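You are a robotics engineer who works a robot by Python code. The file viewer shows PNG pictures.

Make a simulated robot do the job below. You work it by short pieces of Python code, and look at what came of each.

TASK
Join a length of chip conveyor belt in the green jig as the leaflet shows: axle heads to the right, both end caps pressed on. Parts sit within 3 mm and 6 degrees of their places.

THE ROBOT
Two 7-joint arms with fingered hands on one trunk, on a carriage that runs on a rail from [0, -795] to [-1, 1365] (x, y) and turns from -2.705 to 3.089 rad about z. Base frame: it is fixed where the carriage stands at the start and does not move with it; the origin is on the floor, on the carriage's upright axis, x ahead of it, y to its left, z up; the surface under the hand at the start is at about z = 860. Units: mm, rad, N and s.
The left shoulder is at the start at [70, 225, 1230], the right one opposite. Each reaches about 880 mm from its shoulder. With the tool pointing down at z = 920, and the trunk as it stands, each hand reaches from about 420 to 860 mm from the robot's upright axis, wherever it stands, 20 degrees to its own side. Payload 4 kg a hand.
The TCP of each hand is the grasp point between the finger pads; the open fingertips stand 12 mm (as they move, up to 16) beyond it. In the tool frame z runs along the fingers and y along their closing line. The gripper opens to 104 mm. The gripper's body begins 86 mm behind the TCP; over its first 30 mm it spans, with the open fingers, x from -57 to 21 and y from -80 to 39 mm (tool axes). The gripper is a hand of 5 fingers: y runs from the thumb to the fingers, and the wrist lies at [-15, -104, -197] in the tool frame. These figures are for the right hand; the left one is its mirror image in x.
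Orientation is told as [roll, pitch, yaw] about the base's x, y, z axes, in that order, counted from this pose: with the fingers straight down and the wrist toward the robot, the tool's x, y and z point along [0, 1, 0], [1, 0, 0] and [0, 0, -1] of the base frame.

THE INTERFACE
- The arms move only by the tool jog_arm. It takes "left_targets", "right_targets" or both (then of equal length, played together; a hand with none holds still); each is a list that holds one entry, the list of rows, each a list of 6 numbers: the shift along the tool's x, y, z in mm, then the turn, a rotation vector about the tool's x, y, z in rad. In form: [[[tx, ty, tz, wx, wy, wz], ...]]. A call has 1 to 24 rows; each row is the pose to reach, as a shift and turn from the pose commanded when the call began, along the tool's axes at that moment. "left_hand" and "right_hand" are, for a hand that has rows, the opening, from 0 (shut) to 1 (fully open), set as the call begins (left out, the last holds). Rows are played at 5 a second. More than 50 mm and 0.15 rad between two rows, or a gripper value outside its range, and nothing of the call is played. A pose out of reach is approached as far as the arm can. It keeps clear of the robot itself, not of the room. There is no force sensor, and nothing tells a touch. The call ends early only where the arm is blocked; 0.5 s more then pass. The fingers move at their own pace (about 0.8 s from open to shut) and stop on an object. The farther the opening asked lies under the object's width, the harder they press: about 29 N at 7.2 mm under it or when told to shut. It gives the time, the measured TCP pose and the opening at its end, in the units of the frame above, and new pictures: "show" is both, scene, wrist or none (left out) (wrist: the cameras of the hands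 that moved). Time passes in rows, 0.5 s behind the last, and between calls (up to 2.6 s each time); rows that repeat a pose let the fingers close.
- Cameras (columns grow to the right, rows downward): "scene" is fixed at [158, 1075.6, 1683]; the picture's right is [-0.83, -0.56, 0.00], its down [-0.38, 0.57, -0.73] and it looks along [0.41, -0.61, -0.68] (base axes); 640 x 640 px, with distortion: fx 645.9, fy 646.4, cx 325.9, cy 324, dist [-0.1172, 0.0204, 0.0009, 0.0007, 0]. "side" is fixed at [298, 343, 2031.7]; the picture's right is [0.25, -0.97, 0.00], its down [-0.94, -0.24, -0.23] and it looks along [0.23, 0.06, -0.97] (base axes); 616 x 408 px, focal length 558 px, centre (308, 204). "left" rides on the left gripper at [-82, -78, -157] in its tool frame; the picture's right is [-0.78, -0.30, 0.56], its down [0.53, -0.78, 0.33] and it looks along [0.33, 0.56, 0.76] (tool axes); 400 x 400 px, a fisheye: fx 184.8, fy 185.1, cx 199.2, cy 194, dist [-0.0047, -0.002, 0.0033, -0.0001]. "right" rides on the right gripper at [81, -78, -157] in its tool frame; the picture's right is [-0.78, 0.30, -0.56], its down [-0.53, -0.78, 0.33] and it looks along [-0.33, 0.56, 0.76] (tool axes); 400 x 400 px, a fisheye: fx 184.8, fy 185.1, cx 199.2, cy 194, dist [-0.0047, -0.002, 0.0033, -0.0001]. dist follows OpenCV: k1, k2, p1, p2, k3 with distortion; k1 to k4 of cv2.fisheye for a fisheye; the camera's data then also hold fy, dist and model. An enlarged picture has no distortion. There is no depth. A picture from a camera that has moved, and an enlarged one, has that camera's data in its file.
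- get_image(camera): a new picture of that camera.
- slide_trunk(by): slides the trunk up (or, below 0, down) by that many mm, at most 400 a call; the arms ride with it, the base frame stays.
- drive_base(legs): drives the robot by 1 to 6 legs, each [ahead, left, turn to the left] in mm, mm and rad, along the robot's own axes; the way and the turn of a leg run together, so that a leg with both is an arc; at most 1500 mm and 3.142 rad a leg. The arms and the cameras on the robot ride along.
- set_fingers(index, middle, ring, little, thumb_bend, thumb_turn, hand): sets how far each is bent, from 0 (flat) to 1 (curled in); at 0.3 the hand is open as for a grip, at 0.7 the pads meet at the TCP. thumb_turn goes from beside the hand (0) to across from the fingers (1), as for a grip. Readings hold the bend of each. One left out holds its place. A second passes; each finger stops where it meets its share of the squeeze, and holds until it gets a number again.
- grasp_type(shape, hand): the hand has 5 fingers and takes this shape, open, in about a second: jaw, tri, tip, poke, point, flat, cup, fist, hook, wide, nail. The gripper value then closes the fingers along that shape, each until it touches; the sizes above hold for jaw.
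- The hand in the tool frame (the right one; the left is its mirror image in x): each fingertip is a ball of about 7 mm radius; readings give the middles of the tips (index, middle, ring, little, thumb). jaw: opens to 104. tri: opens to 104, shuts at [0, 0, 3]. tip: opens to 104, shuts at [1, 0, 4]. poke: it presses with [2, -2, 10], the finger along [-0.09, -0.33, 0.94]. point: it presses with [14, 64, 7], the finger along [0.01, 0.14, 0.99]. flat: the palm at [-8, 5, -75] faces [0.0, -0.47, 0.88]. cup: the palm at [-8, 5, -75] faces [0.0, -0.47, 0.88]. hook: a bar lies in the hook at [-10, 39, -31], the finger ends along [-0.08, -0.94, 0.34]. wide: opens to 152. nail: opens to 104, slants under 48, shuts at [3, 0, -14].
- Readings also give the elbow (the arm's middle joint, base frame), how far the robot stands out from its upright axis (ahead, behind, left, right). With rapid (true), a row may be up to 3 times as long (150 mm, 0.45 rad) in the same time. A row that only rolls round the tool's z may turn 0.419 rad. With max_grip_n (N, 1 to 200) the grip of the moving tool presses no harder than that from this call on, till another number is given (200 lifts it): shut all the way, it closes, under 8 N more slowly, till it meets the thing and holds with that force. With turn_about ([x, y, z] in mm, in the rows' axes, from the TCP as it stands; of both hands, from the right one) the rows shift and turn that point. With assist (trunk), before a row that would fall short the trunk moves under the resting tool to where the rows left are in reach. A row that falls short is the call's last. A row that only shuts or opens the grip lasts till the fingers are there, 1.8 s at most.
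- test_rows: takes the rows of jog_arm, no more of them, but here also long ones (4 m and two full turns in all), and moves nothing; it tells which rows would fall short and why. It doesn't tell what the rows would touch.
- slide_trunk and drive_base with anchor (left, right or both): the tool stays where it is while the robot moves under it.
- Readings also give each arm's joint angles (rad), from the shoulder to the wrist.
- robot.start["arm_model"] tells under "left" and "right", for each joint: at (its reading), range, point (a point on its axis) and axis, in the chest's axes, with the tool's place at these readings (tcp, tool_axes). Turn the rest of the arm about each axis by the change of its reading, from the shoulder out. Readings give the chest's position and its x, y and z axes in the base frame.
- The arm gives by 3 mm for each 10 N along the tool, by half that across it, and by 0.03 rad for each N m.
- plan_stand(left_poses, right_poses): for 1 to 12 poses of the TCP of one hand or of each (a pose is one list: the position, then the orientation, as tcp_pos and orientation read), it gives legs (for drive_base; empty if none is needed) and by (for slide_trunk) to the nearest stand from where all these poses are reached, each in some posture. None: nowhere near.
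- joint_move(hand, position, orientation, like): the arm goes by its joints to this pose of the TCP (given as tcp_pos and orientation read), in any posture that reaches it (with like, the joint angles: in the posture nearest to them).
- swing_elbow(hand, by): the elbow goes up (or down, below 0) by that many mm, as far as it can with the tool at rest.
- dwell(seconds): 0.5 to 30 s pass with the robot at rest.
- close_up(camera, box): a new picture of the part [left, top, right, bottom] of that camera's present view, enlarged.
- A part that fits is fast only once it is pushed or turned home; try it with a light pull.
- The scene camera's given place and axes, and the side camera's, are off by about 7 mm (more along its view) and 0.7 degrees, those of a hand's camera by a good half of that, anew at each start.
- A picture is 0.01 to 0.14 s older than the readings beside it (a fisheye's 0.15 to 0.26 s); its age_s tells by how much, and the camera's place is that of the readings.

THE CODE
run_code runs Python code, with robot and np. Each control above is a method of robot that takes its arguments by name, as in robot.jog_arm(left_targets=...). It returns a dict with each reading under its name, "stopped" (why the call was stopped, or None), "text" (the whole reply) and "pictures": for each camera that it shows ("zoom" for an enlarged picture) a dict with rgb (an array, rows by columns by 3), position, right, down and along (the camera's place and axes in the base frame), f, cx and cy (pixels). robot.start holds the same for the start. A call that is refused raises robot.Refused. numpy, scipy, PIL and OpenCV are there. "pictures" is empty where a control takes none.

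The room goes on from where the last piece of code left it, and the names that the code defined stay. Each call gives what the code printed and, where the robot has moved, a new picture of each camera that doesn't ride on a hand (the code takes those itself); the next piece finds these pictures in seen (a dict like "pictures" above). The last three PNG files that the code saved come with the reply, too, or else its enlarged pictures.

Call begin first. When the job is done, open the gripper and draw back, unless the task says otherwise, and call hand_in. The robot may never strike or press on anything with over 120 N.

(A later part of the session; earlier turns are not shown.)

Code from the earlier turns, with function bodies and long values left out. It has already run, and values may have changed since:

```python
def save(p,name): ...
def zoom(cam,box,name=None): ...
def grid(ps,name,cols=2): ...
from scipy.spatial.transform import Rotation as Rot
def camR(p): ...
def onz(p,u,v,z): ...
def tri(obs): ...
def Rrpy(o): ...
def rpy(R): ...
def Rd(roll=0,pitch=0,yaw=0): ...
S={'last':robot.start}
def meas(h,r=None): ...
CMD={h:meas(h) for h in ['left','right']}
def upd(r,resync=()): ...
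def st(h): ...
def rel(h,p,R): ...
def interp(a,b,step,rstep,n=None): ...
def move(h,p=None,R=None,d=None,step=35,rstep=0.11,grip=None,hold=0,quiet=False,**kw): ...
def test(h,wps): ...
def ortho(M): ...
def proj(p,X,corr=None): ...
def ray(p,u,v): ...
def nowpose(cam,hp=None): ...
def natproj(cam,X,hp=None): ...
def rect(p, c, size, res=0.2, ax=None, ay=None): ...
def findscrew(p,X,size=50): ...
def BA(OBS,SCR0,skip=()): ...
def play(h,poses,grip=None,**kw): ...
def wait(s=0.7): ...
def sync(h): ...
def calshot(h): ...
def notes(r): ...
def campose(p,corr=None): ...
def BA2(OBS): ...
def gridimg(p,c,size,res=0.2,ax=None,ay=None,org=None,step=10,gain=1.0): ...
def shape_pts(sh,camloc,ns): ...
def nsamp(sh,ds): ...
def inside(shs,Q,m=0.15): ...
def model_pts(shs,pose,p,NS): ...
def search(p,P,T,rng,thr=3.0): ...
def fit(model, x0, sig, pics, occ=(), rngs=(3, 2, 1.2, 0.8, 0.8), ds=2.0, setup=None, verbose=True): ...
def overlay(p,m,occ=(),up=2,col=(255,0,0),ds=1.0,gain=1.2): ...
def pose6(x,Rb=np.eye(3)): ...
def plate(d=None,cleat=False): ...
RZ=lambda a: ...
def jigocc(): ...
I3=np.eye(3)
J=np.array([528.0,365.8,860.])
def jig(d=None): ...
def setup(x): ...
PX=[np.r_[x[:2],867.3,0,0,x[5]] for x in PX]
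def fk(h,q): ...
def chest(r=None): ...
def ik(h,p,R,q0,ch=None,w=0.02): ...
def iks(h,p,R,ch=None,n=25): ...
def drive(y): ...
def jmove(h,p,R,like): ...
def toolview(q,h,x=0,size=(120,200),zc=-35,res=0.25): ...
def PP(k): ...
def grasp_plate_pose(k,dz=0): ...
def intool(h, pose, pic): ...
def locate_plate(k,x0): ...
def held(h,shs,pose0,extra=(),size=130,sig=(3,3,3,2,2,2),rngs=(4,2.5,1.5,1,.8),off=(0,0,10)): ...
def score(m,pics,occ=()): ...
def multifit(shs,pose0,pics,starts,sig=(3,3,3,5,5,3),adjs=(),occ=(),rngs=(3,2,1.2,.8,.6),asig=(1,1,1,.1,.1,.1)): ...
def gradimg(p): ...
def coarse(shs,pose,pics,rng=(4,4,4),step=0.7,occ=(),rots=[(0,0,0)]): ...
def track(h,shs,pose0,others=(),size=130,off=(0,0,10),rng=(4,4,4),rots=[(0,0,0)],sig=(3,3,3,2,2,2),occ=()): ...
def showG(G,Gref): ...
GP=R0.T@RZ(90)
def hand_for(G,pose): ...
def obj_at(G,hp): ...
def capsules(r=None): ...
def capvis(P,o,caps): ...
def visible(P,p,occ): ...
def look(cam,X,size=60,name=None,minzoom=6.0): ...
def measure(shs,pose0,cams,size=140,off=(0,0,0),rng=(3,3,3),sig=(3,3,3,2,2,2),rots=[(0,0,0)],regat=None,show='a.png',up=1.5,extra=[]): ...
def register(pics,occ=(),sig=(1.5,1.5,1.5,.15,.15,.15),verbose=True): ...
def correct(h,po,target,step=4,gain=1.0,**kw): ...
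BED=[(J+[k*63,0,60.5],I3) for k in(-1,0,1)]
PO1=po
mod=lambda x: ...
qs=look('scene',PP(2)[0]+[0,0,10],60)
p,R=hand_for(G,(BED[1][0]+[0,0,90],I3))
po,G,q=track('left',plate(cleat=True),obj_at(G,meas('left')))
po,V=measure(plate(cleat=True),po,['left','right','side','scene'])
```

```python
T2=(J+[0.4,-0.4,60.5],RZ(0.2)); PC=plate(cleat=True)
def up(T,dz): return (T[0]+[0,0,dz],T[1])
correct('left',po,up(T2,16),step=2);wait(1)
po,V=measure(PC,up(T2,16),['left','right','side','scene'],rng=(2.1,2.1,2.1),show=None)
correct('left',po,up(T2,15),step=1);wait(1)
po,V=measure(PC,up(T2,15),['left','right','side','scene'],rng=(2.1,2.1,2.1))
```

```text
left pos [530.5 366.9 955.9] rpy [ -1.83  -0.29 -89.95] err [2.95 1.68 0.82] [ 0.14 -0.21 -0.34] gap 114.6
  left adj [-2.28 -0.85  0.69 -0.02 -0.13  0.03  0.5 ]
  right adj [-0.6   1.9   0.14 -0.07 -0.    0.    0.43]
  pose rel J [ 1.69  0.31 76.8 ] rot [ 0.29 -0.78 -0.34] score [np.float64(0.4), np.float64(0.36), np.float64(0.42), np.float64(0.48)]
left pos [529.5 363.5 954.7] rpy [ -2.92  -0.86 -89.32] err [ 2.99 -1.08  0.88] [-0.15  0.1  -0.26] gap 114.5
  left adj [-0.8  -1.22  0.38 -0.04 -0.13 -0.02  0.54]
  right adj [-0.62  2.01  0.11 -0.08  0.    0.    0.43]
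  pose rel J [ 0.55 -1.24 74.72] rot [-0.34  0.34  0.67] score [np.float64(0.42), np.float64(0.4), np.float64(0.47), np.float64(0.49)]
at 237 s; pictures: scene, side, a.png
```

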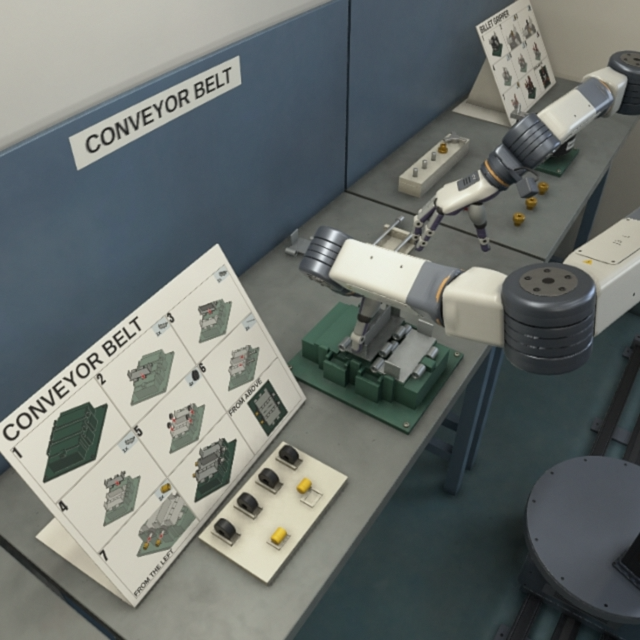

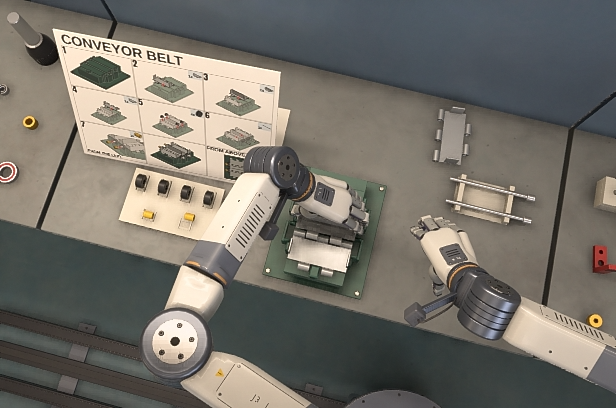

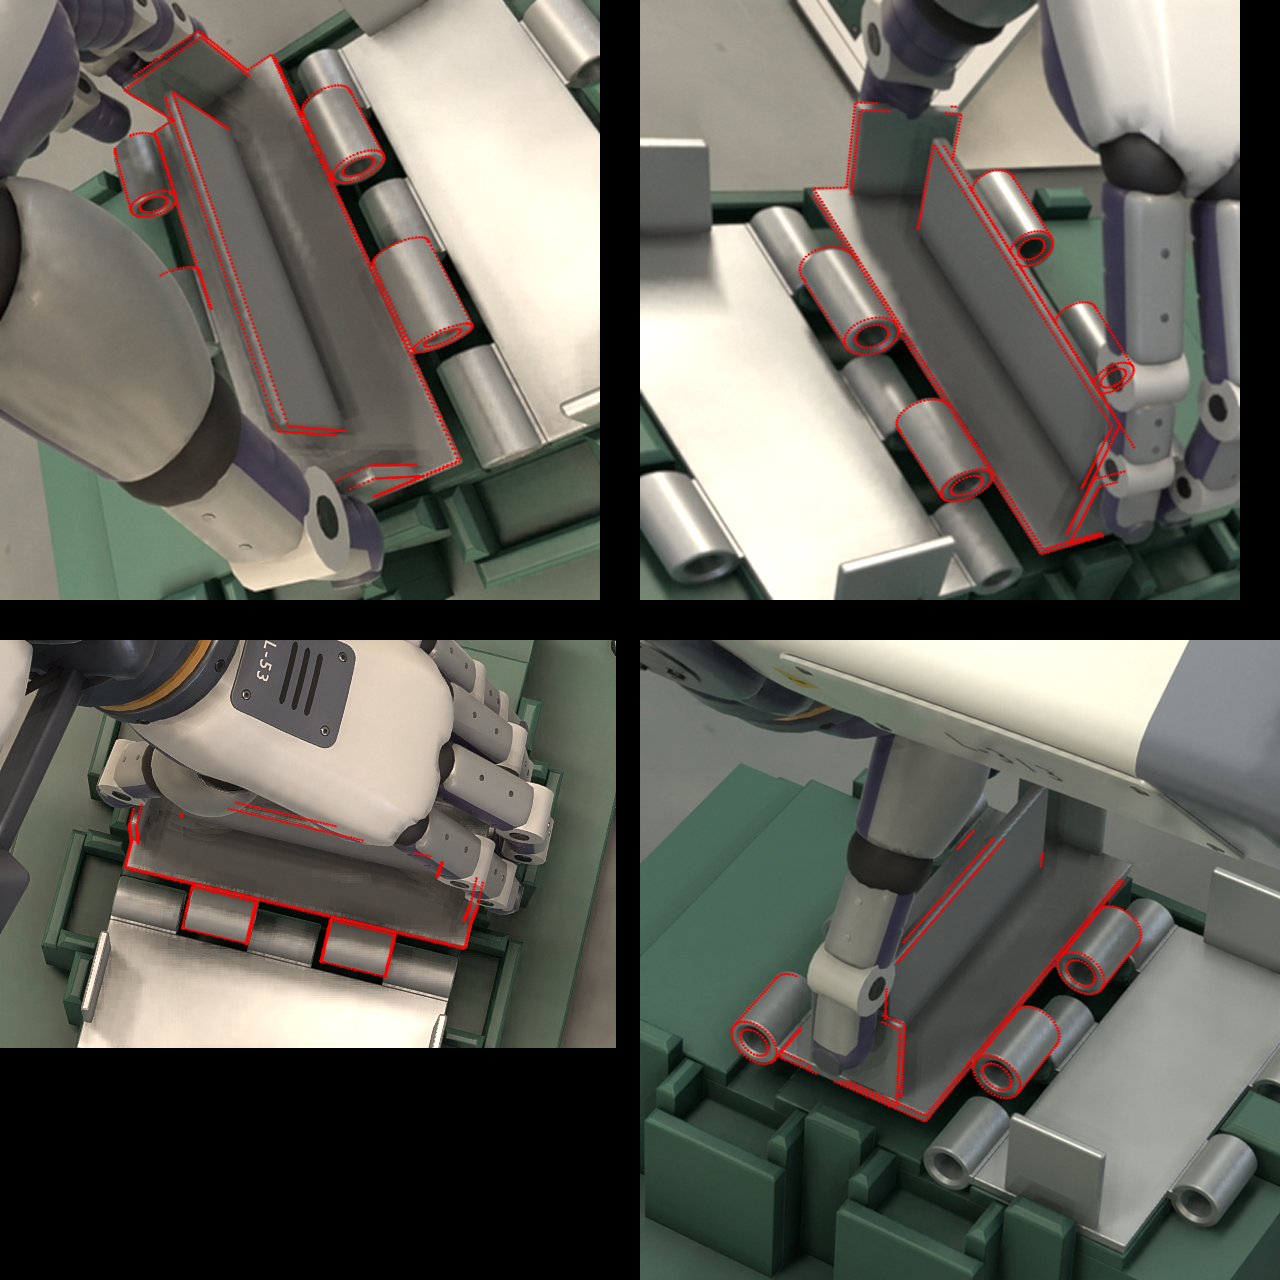

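```python
def servo(h,po,target,gain=0.6,rgain=0.5,axis=2,step=1.0,**kw):
    # full step along 'axis', damped across it
    dR=Rot.from_rotvec(Rot.from_matrix(target[1]@po[1].T).as_rotvec()*rgain).as_matrix()
    g=np.full(3,gain);g[axis]=1.0;t=po[0]+(target[0]-po[0])*g
    p,R=CMD[h]; ok=move(h,t+dR@(p-po[0]),dR@R,step=step,rstep=0.02,quiet=True,**kw); wait(.8)
    return (t,dR@po[1])
for dz in [11,7,3.5]:
    e=servo('left',po,up(T2,dz))
    po,V=measure(PC,e,['left','right','side','scene'],rng=(2.1,2.1,2.1),show='a.png' if dz<4 else None)
    if abs(po[0][2]-e[0][2])>2: print('not following');break
```

```text
left adj [-1.94 -0.48  0.06  0.07 -0.28  0.    0.54]
  right adj [-0.64  1.86  0.11 -0.07  0.    0.    0.44]
  pose rel J [ 0.2  -0.31 71.6 ] rot [-0.06 -0.14  0.62] score [np.float64(0.42), np.float64(0.37), np.float64(0.46), np.float64(0.5)]
  left adj [-1.   -1.05  1.17  0.01 -0.16 -0.08  0.53]
  right adj [-0.69  1.3  -0.23  0.03 -0.02  0.02  0.42]
  pose rel J [ 0.28 -0.36 67.38] rot [0.06 0.58 0.64] score [np.float64(0.39), np.float64(0.4), np.float64(0.52), np.float64(0.5)]
  left adj [-0.22  0.56 -0.23 -0.   -0.13 -0.    0.57]
  right adj [-0.57  1.78  0.06 -0.06 -0.01  0.01  0.45]
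  pose rel J [ 0.36 -0.29 63.63] rot [-0.    0.35  0.24] score [np.float64(0.44), np.float64(0.33), np.float64(0.53), np.float64(0.49)]
at 243 s; pictures: scene, side, a.png
```

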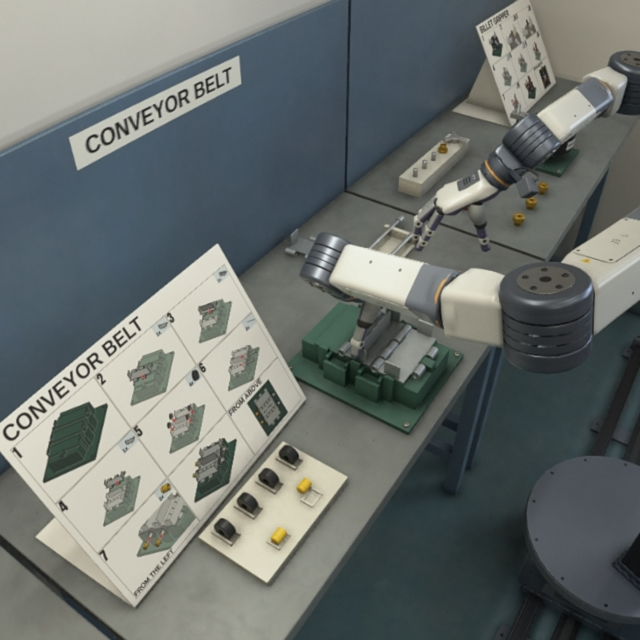

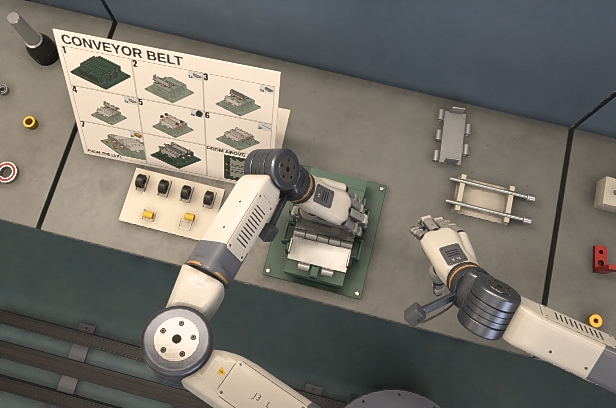

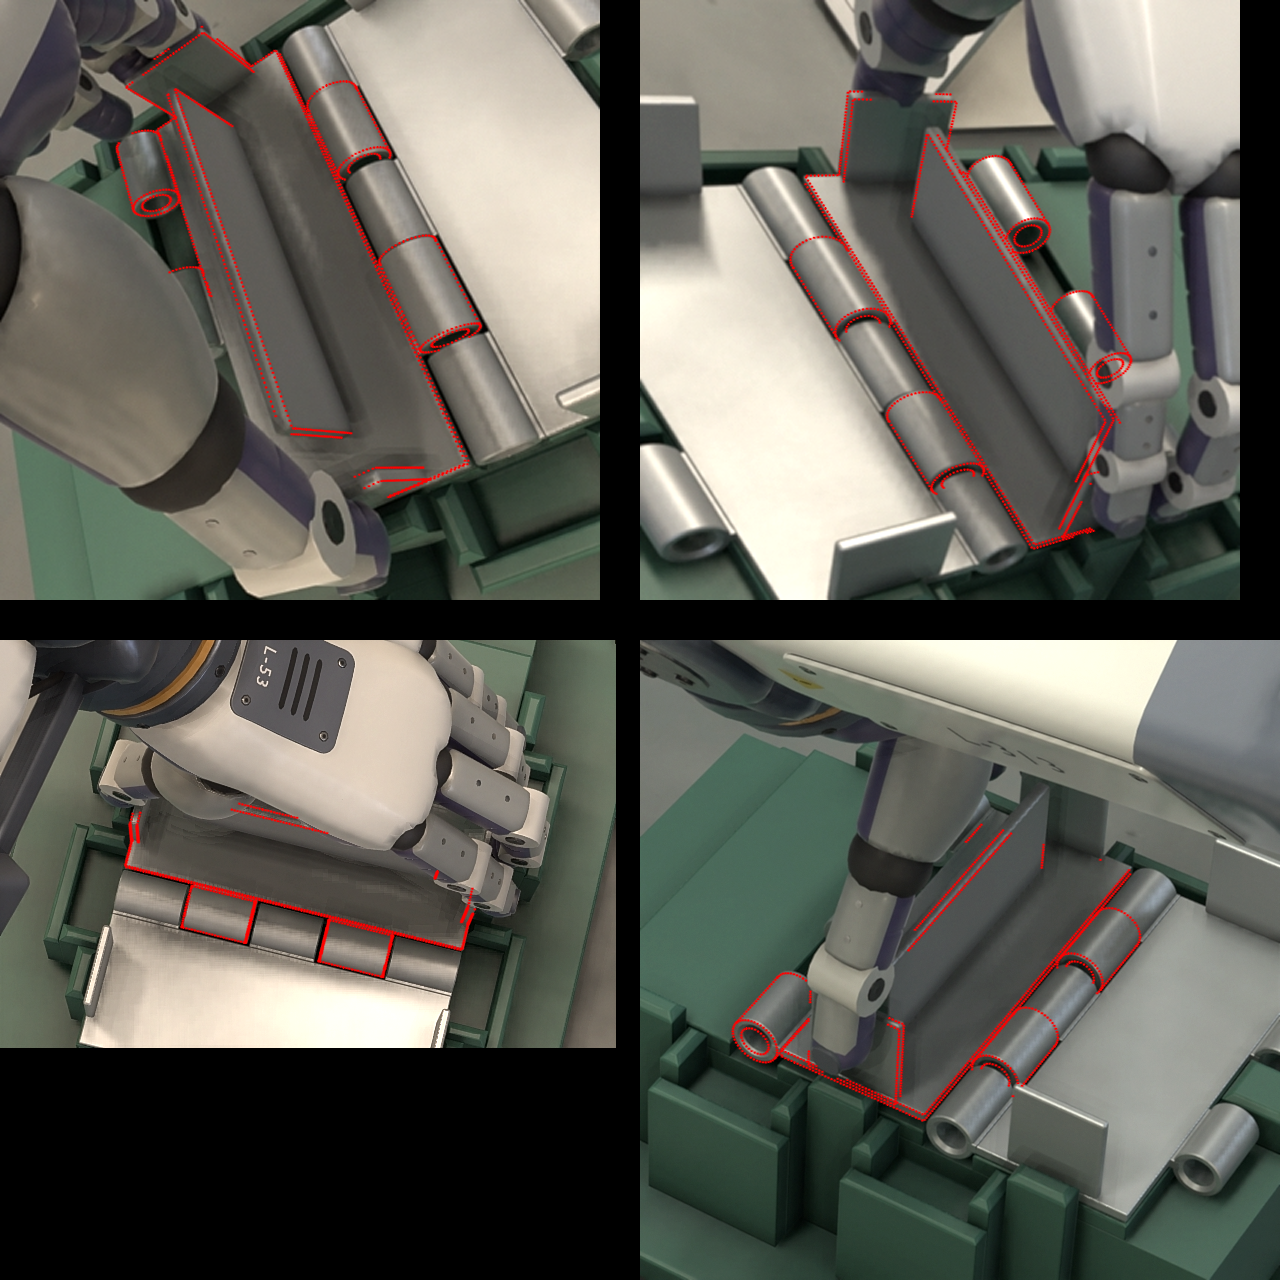

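```python
e=servo('left',po,up(T2,-0.6))
po,V=measure(PC,T2,['left','right','side','scene'],rng=(1.4,1.4,1.4),show=None)
if po[0][2]-J[2]<61.3:
    move('left',grip=0.88,hold=5); move('left',d=[0,0,45],step=6); move('left',d=[0,0,60],step=25)
    move('left',[640,300,1120],Rd(0,0,-10)); wait(1)
    po,V=measure(PC,T2,['left','right','side','scene'],rng=(1.4,1.4,1.4))
    PO2=po;PLACED=[(PC,PO2)]
    PO1,V=measure(plate(),PO1,['left','right','side','scene'],rng=(1.4,1.4,1.4),show=None);PLACED=[(plate(),PO1),(PC,PO2)]
# leaflet's top right corner
a=zoom('side',[230,40,332,108]);a['cam']='side';b=zoom('scene',[165,200,272,307]);b['cam']='scene';grid([a,b],'b.png')
```

```text
left adj [-1.2   0.19  0.32 -0.07 -0.06 -0.07  0.57]
  right adj [-0.59  1.64  0.03 -0.03 -0.01  0.02  0.48]
  pose rel J [ 0.39 -0.44 60.75] rot [ 0.03  0.4  -0.08] score [np.float64(0.42), np.float64(0.4), np.float64(0.55), np.float64(0.53)]
left pos [527.4 365.  940.9] rpy [ -2.29  -0.69 -89.9 ] err [0.95 0.09 1.53] [-0.14  0.04 -0.14] gap 134.8
left pos [527.6 364.5 985.6] rpy [ -2.29  -0.69 -89.9 ] err [ 1.15 -0.41  1.23] [-0.14  0.04 -0.14] gap 134.8
left pos [ 527.4  365.1 1046.7] rpy [ -2.23  -0.57 -89.84] err [0.95 0.19 2.33] [-0.03 -0.02 -0.08] gap 134.8
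left pos [ 642.2  300.3 1122.1] rpy [ 0.06  0.06 -9.85] err [2.2 0.3 2.1] [0.07 0.05 0.15] gap 134.8
  left adj [ 0.06 -0.1   1.17  0.04  0.08 -0.07  0.45]
  right adj [-0.93  1.51 -0.12  0.01 -0.04 -0.    0.47]
  pose rel J [ 0.26 -0.57 60.87] rot [-0.03  0.16 -0.09] score [np.float64(0.52), np.float64(0.41), np.float64(0.62), np.float64(0.53)]
  left adj [-0.12 -0.65  0.13  0.11  0.11 -0.13  0.43]
  right adj [-0.81  1.66 -0.01 -0.02 -0.03  0.02  0.49]
  pose rel J [-62.34  -0.54  60.8 ] rot [ 0.09 -0.02  0.41] score [np.float64(0.28), np.float64(0.46), np.float64(0.53), np.float64(0.58)]
at 254 s; pictures: scene, side, a.png, b.png
```

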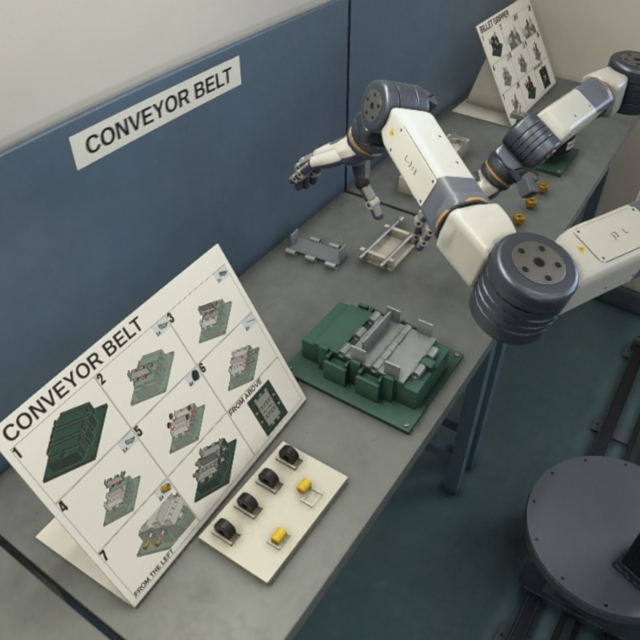

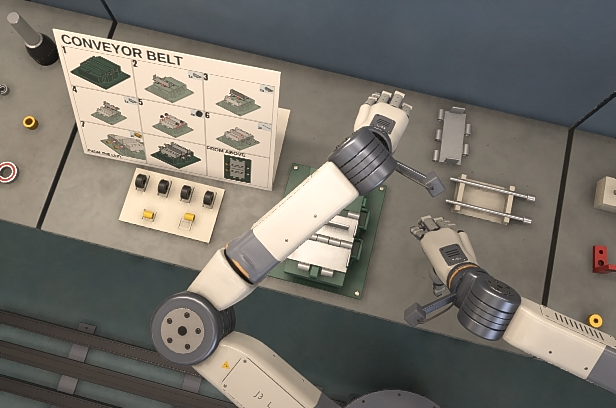

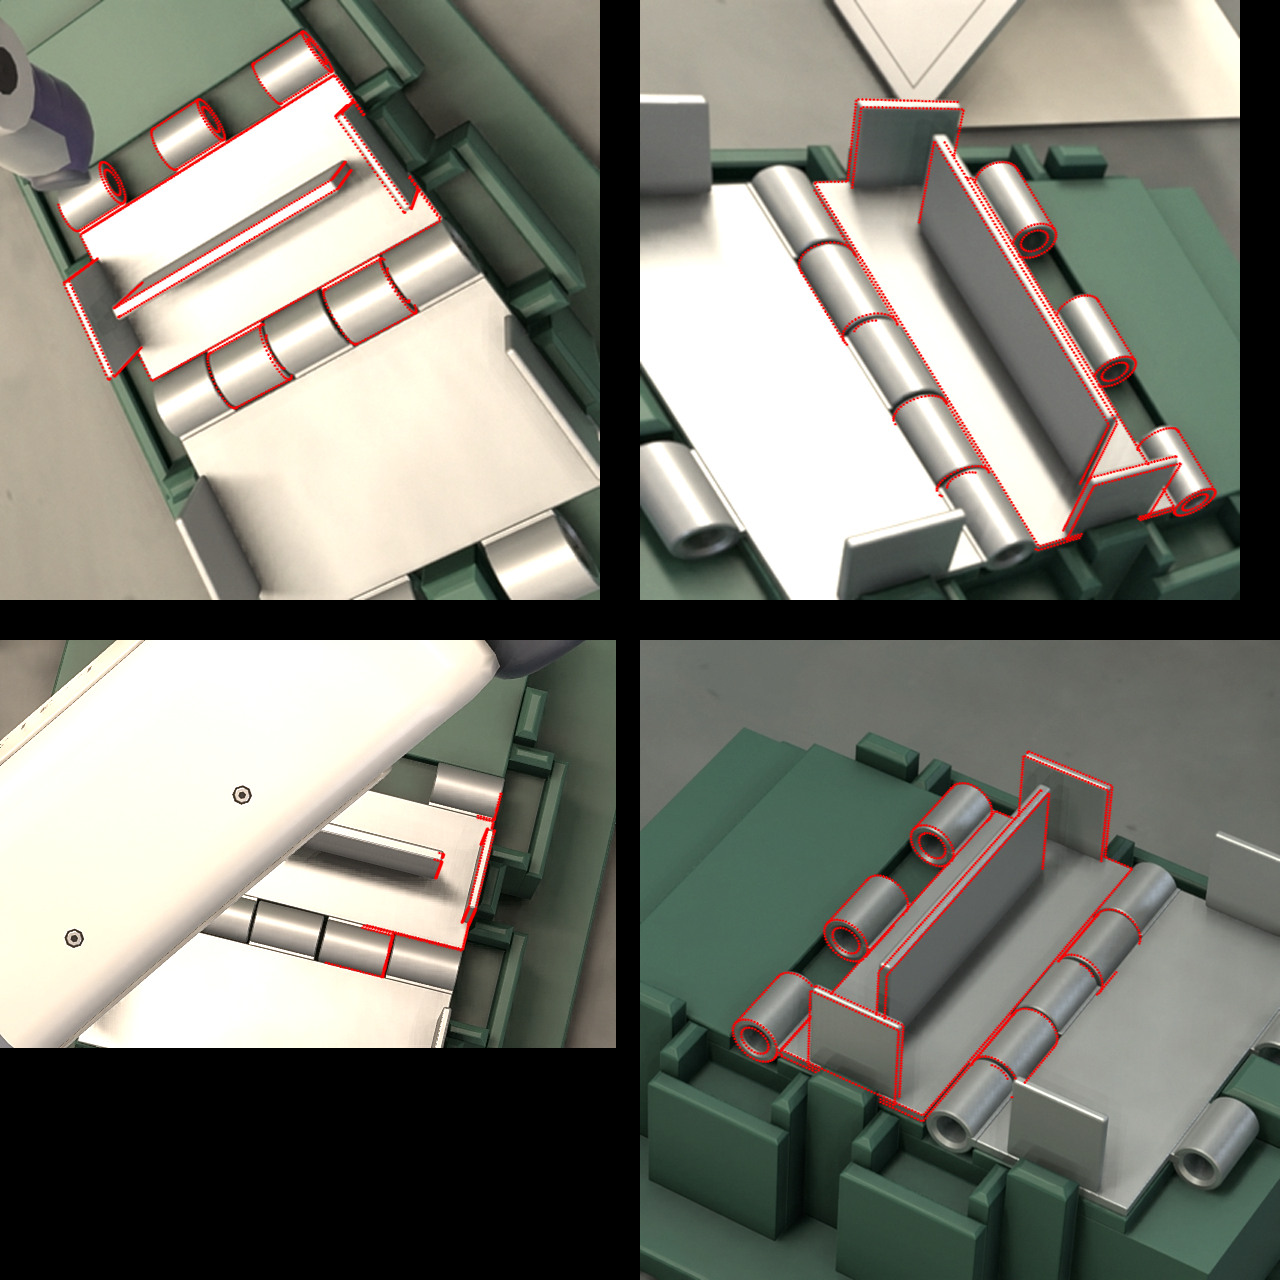

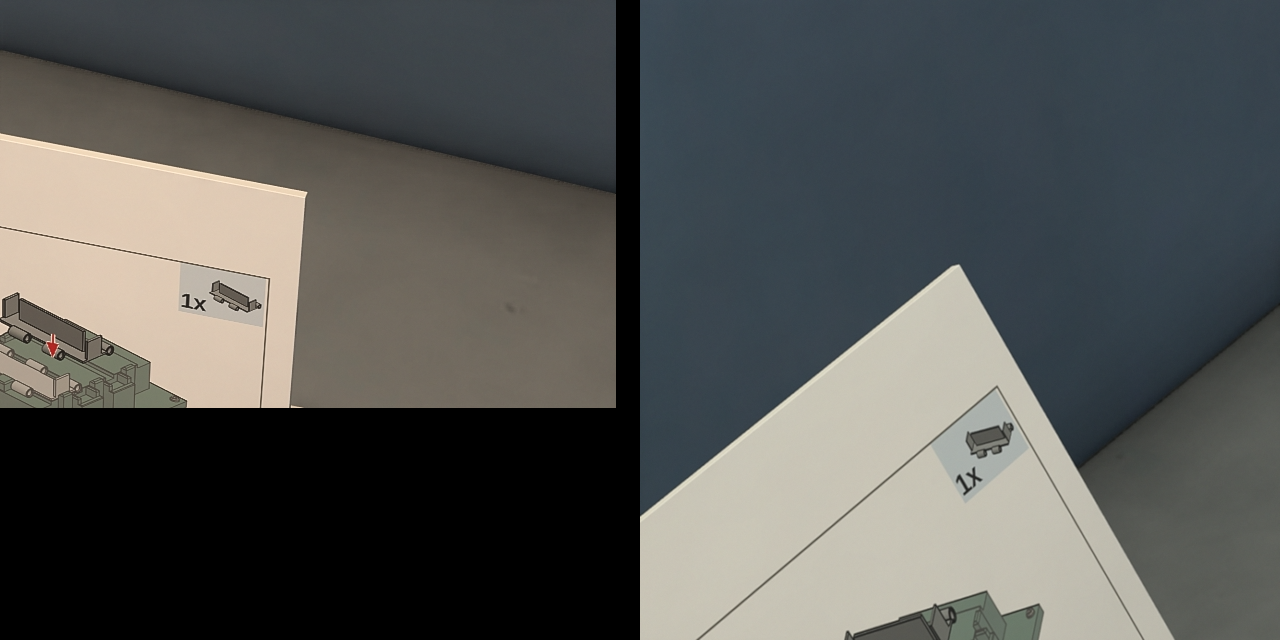

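```python
print('leaflet corner',tri([(a,306,196),(b,320,266)]))
move('right',[420,-30,1120],Rd(0,0,10))
q=locate_plate(1,PX[1])
p,R=grasp_plate_pose(1,-1.5); p=p-R[:,1]*1.5
move('left',p+[-50,0,150],R,grip=0.86); move('left',p+[-10,0,36],R,step=20); wait(1)
po,G,q=track('left',plate(),PP(1),sig=(3,3,3,.3,.3,1));showG(G,GP);print(S['last']['left_fingertips'])
grid([overlay(q,[(plate(),po)],up=1.5),look('scene',p+[0,0,20],150)],'a.png')
```

```text
leaflet corner (array([ 729.88,  505.57, 1126.19]), [0.59, 0.59])
right pos [ 421.9  -32.3 1119.6] rpy [0.17 0.4  9.97] err [ 1.9 -2.3 -0.4] [ 0.1   0.42 -0.03] gap 103.6
fit n 730 of 739 med 0.197 x [796.93 144.3  867.3    0.     0.     4.89] sd [0.04 0.03 0.   0.   0.   0.04]
left pos [ 747.9  139.6 1032.7] rpy [-0.06 -0.11  4.64] err [ 2.25 -2.08  0.2 ] [-0.05 -0.12 -0.25] gap 131.4
left pos [788.1 139.6 920.4] rpy [-0.06  0.    4.64] err [ 2.45 -2.08  1.9 ] [-0.06 -0.   -0.25] gap 131.4
G [ 4.34  8.34 52.73] rot [-0.17 -0.2  -0.22]
[[-5.3, 71.4, -6.1], [11.3, 72.4, -4.6], [27.4, 72.9, -8.5], [42.5, 70.0, -29.1], [-0.5, -72.4, -6.2]]
at 262 s; pictures: scene, side, a.png
```

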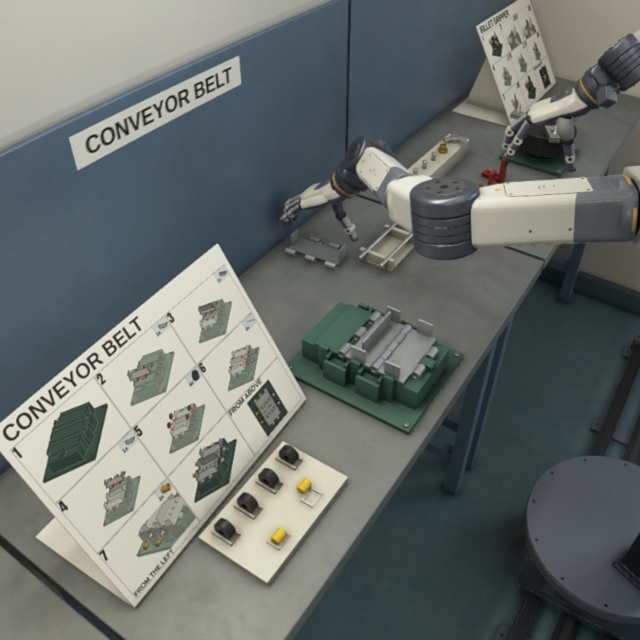

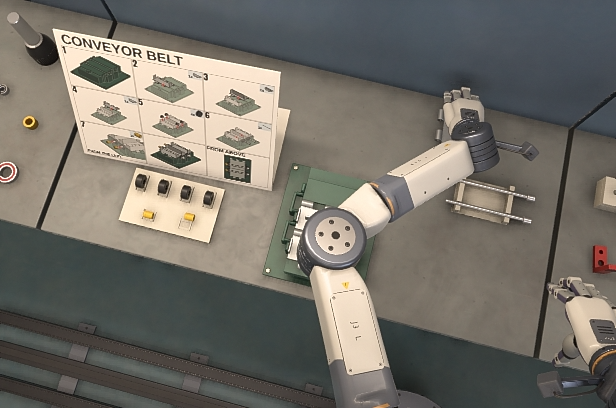

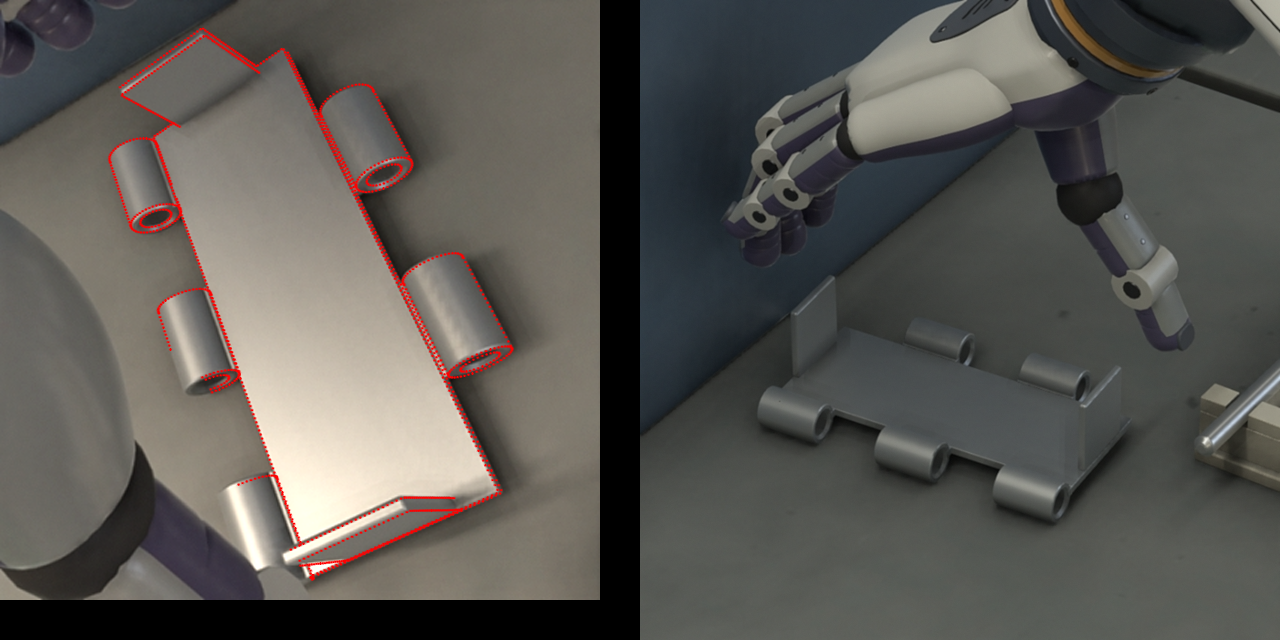

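```python
R=CMD['left'][1]
move('left',d=R@[0.8,6.3,9],step=4); move('left',d=[0,0,-28],step=5); wait(.7)
po,G,q=track('left',plate(),PP(1),sig=(3,3,3,.3,.3,1));showG(G,GP)
if abs(G[0][1]-1.5)<3 and abs(G[0][0]-2.5)<2.5 and abs(G[0][2]-15.5)<3:
    move('left',grip=0.72,hold=6,max_grip_n=18); print(S['last']['left_fingertips'])
    move('left',d=[-2,0,25],step=5); wait(3); print(S['last']['left_fingertips'])
    po,G,q=track('left',plate(),obj_at((np.array([2,0,18.]),GP),meas('left')),rng=(4,4,5));showG(G,GP)
grid([overlay(q,[(plate(),po)],up=1.5),overlay(look('scene',po[0],150),[(plate(),po)],up=1)],'a.png')
```

```text
left pos [793.9 141.  910.8] rpy [-0.06 -0.11  4.64] err [ 2.04 -2.01  1.3 ] [-0.05 -0.12 -0.25] gap 131.4
left pos [791.8 141.2 883.9] rpy [-0.06 -0.11  4.64] err [-0.06 -1.81  2.4 ] [-0.05 -0.12 -0.25] gap 131.4
G [ 1.73  3.01 15.31] rot [ 0.25 -0.09 -0.28]
left pos [791.6 141.4 883.8] rpy [-0.11 -0.29  4.7 ] err [-0.26 -1.61  2.3 ] [-0.09 -0.3  -0.2 ] gap 122.7
[[-6.0, 67.9, -3.7], [11.6, 66.8, -1.7], [27.8, 65.2, -2.6], [42.1, 62.3, -23.6], [0.4, -63.6, -1.0]]
left pos [791.9 143.  907.5] rpy [-0.11  0.06  4.76] err [ 2.04 -0.01  1.  ] [-0.12  0.05 -0.14] gap 121.8
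[[-6.2, 66.3, -2.6], [10.9, 65.6, -0.7], [27.8, 65.2, -2.6], [42.1, 62.3, -23.6], [-0.2, -65.0, -2.1]]
G [ 1.24 -0.41 16.15] rot [ 1.1  -0.15 -0.43]
at 273 s; pictures: scene, side, a.png
```

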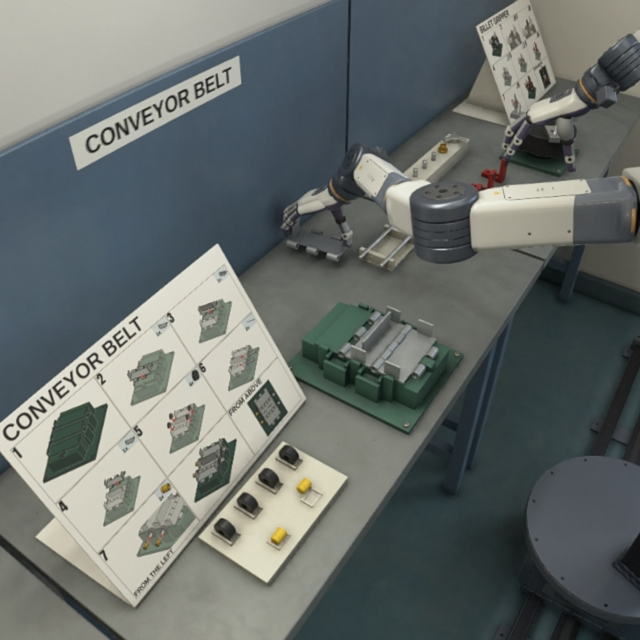

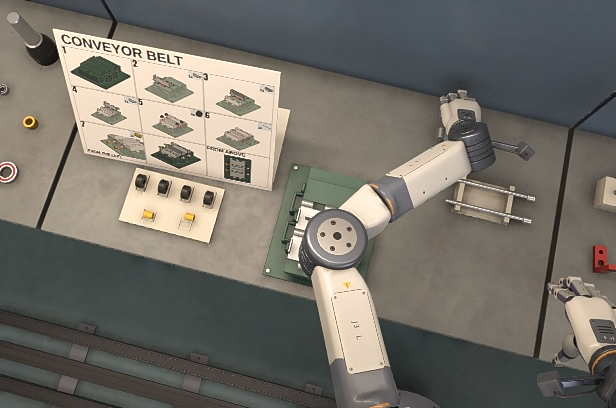

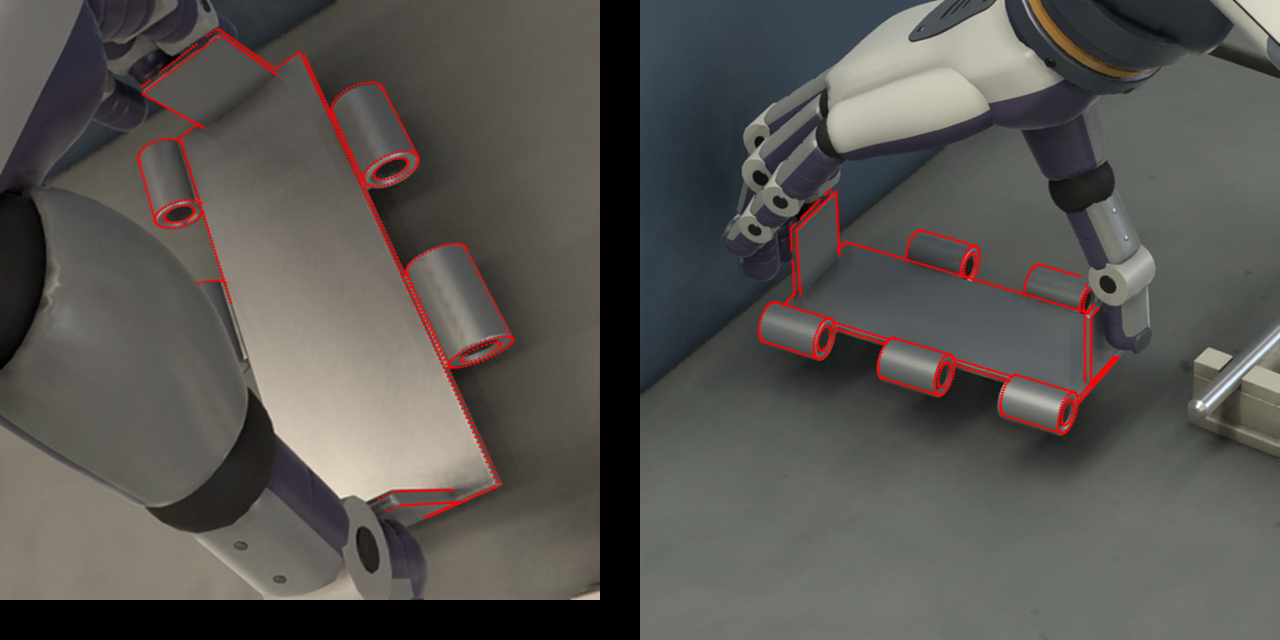

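```python
move('left',d=[-15,0,50],step=10); move('left',d=[-45,0,70],step=15)
po,G,q=track('left',plate(),obj_at(G,meas('left')));showG(G,GP)
T3=(J+[63.2,-0.5,60.8],I3)
p,R=hand_for(G,up(T3,80))
test('left',[(p,R),(p-[0,0,82],R)])
move('left',p,R,step=20,rstep=0.07)
move('right',[540,170,1020],Rd(0,0,30))
move('left',d=[0,0,-56],step=10); wait(1)
po,G,q=track('left',plate(),obj_at(G,meas('left')));showG(G,GP)
po,V=measure(plate(),po,['left','right','side','scene'])
```

```text
left pos [774.7 143.6 958.6] rpy [-0.11 -0.06  4.76] err [-0.16  0.59  2.1 ] [-0.11 -0.07 -0.14] gap 121.0
left pos [ 731.2  144.3 1027.3] rpy [-0.11 -0.11  4.58] err [1.34 1.29 0.8 ] [-0.1  -0.12 -0.31] gap 120.7
G [ 1.28 -0.69 16.47] rot [ 1.32 -0.49 -0.14]
every row is in reach
left fingertips at the last pose, as now bent (base frame): [[584.0, 300.0, 940.0], [602.0, 299.0, 939.0], [619.0, 300.0, 941.0], [634.0, 303.0, 961.0], [592.0, 431.0, 937.0]]
left pos [ 592.9  364.7 1018.1] rpy [  0.63  -1.55 -90.13] err [ 3.12 -0.29  0.83] [-0.23 -0.14  0.02] gap 121.9
NOTE ["right hand out of reach, approached as far as the arm can: row 8 (row 8: the arm would meet the robot's body; short by 18.0 mm and 0.017 rad)"]
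right pos [ 530.9  157.3 1027.2] rpy [ 0.17  0.   28.59] err [0. 0. 0.] [0. 0. 0.] gap 103.6
left pos [592.7 364.9 963.9] rpy [  0.4   -1.43 -90.01] err [ 2.92 -0.09  2.63] [-0.11  0.09  0.13] gap 120.7
G [ 0.66 -1.13 16.63] rot [ 1.92 -0.28 -0.24]
  left adj [-0.62  0.55  0.   -0.08  0.01  0.02  0.59]
  right adj [-0.26  1.78  0.72  0.    0.09 -0.01  0.45]
  pose rel J [65.15 -0.95 86.27] rot [ 0.28 -0.31  0.16] score [np.float64(0.43), np.float64(0.41), np.float64(0.53), np.float64(0.5)]
at 288 s; pictures: scene, side, a.png
```

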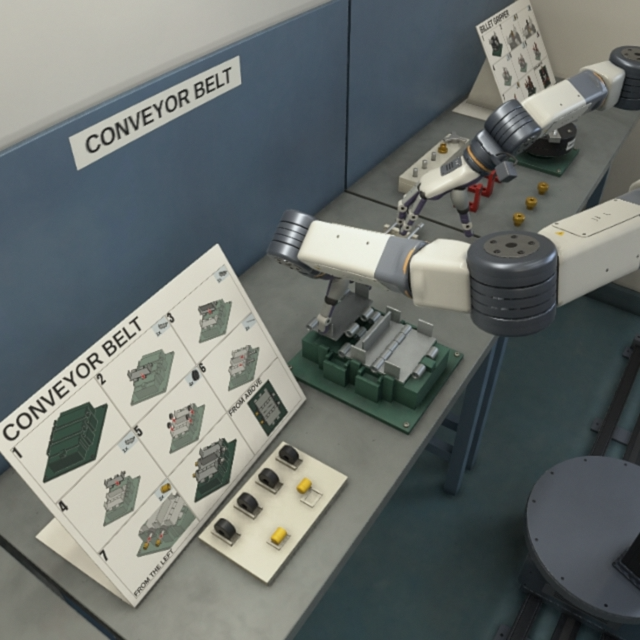

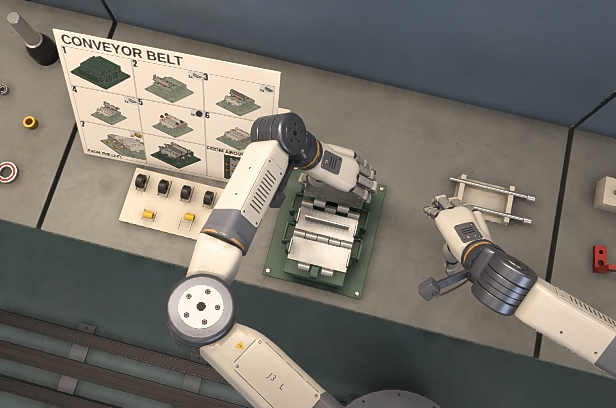

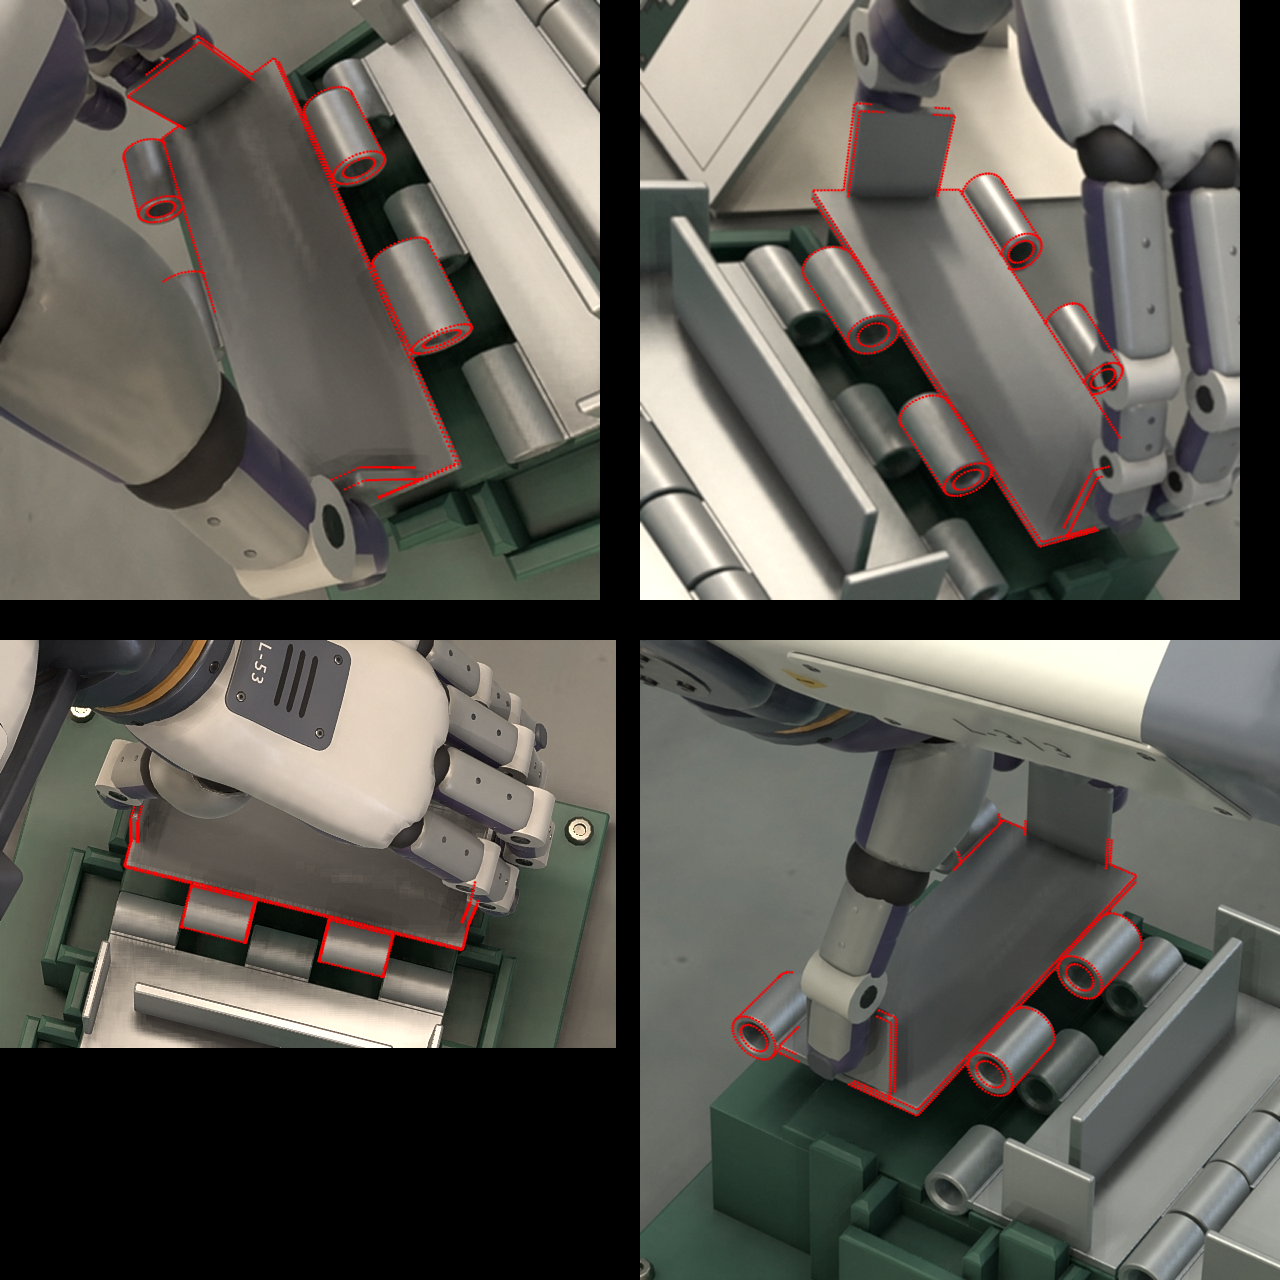

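```python
for dz,g in [(19,0.9),(15.5,.6),(11,.6),(7,.6),(3.5,.6)]:
    e=servo('left',po,up(T3,dz),gain=g)
    po,V=measure(plate(),e,['left','right','side','scene'],rng=(2.1,2.1,2.1),show='a.png' if dz<4 else None)
    if abs(po[0][2]-e[0][2])>2 or (dz<16 and np.abs(po[0]-T3[0])[:2].max()>1.1): print('check');break
```

```text
left adj [-0.96  0.12  0.1  -0.16 -0.04 -0.02  0.59]
  right adj [-0.28  1.63  0.83  0.02  0.08 -0.    0.46]
  pose rel J [62.46 -1.19 79.03] rot [ 0.16  0.16 -0.16] score [np.float64(0.42), np.float64(0.45), np.float64(0.52), np.float64(0.53)]
  left adj [-1.09  0.6   1.76 -0.14  0.01 -0.02  0.59]
  right adj [-0.28  1.64  0.79  0.02  0.07  0.01  0.46]
  pose rel J [63.27  0.75 76.52] rot [ 0.26  0.26 -0.1 ] score [np.float64(0.4), np.float64(0.46), np.float64(0.51), np.float64(0.5)]
check
at 292 s; pictures: scene, side, 674_zoom.png, 675_zoom.png, 676_zoom.png
```

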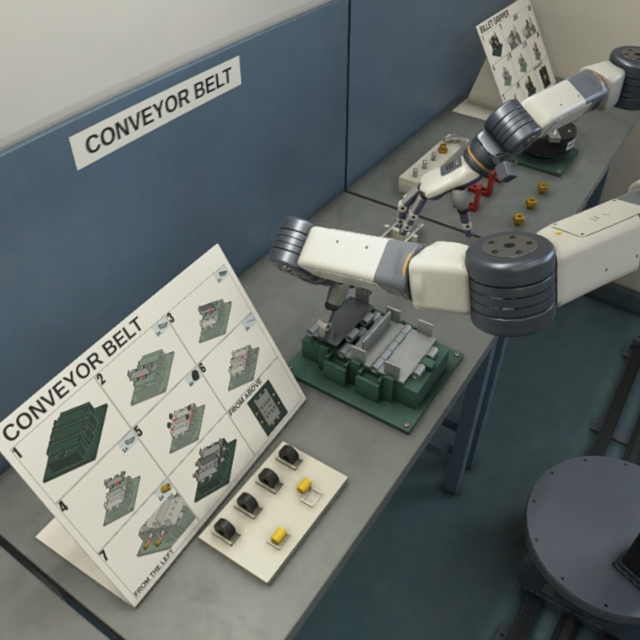

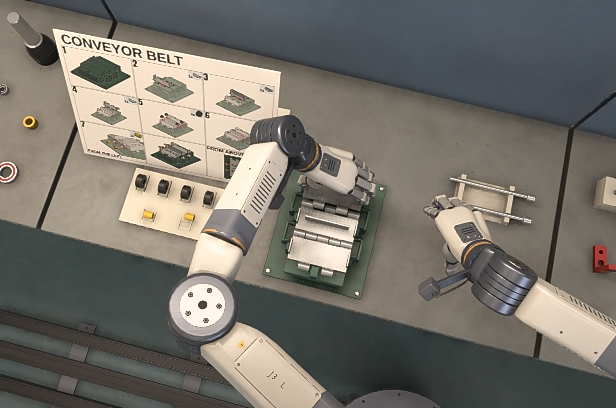

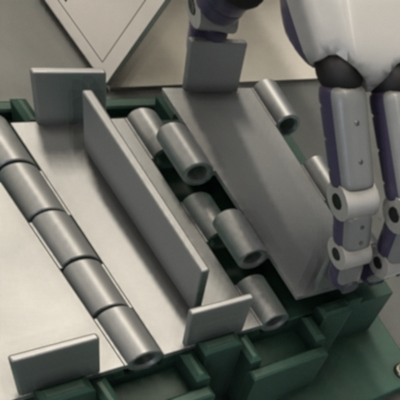

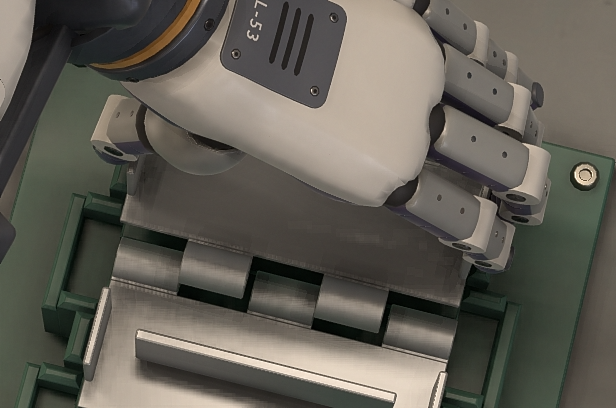

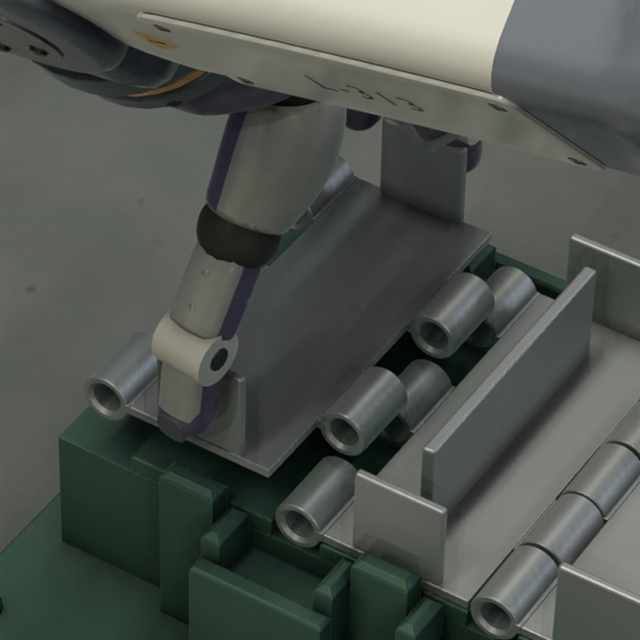

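```python
for dz,g in [(14.5,.6),(11,.5),(7,.5),(3.5,.5)]:
    e=servo('left',po,up(T3,dz),gain=g)
    po,V=measure(plate(),e,['left','right','side','scene'],rng=(2.1,2.1,2.1))
    if abs(po[0][2]-e[0][2])>2 or (dz<16 and np.abs(po[0]-T3[0])[:2].max()>1.1): print('check');break
```

```text
left adj [ 0.04  0.17  0.55 -0.18 -0.11 -0.01  0.57]
  right adj [-0.22  1.78  0.98 -0.01  0.09 -0.01  0.46]
  pose rel J [62.93  0.34 74.36] rot [ 0.2   0.29 -0.14] score [np.float64(0.44), np.float64(0.45), np.float64(0.54), np.float64(0.51)]
  left adj [-1.48  0.51  1.06 -0.16 -0.2  -0.04  0.59]
  right adj [-0.27  1.74  0.85 -0.    0.08 -0.    0.46]
  pose rel J [63.43 -1.09 72.14] rot [-0.25 -0.02  0.36] score [np.float64(0.45), np.float64(0.45), np.float64(0.55), np.float64(0.5)]
  left adj [-0.08  1.19  1.24 -0.21 -0.   -0.07  0.58]
  right adj [-0.31  1.69  0.83  0.01  0.08 -0.02  0.46]
  pose rel J [62.89 -1.45 68.05] rot [-0.29  0.13  0.22] score [np.float64(0.45), np.float64(0.48), np.float64(0.56), np.float64(0.53)]
  left adj [-0.81 -1.08  0.92 -0.16  0.02 -0.11  0.59]
  right adj [-0.36  1.59  0.78  0.03  0.08 -0.02  0.46]
  pose rel J [63.13 -0.08 64.41] rot [-0.42  0.02 -0.3 ] score [np.float64(0.49), np.float64(0.46), np.float64(0.59), np.float64(0.57)]
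at 299 s; pictures: scene, side, a.png
```

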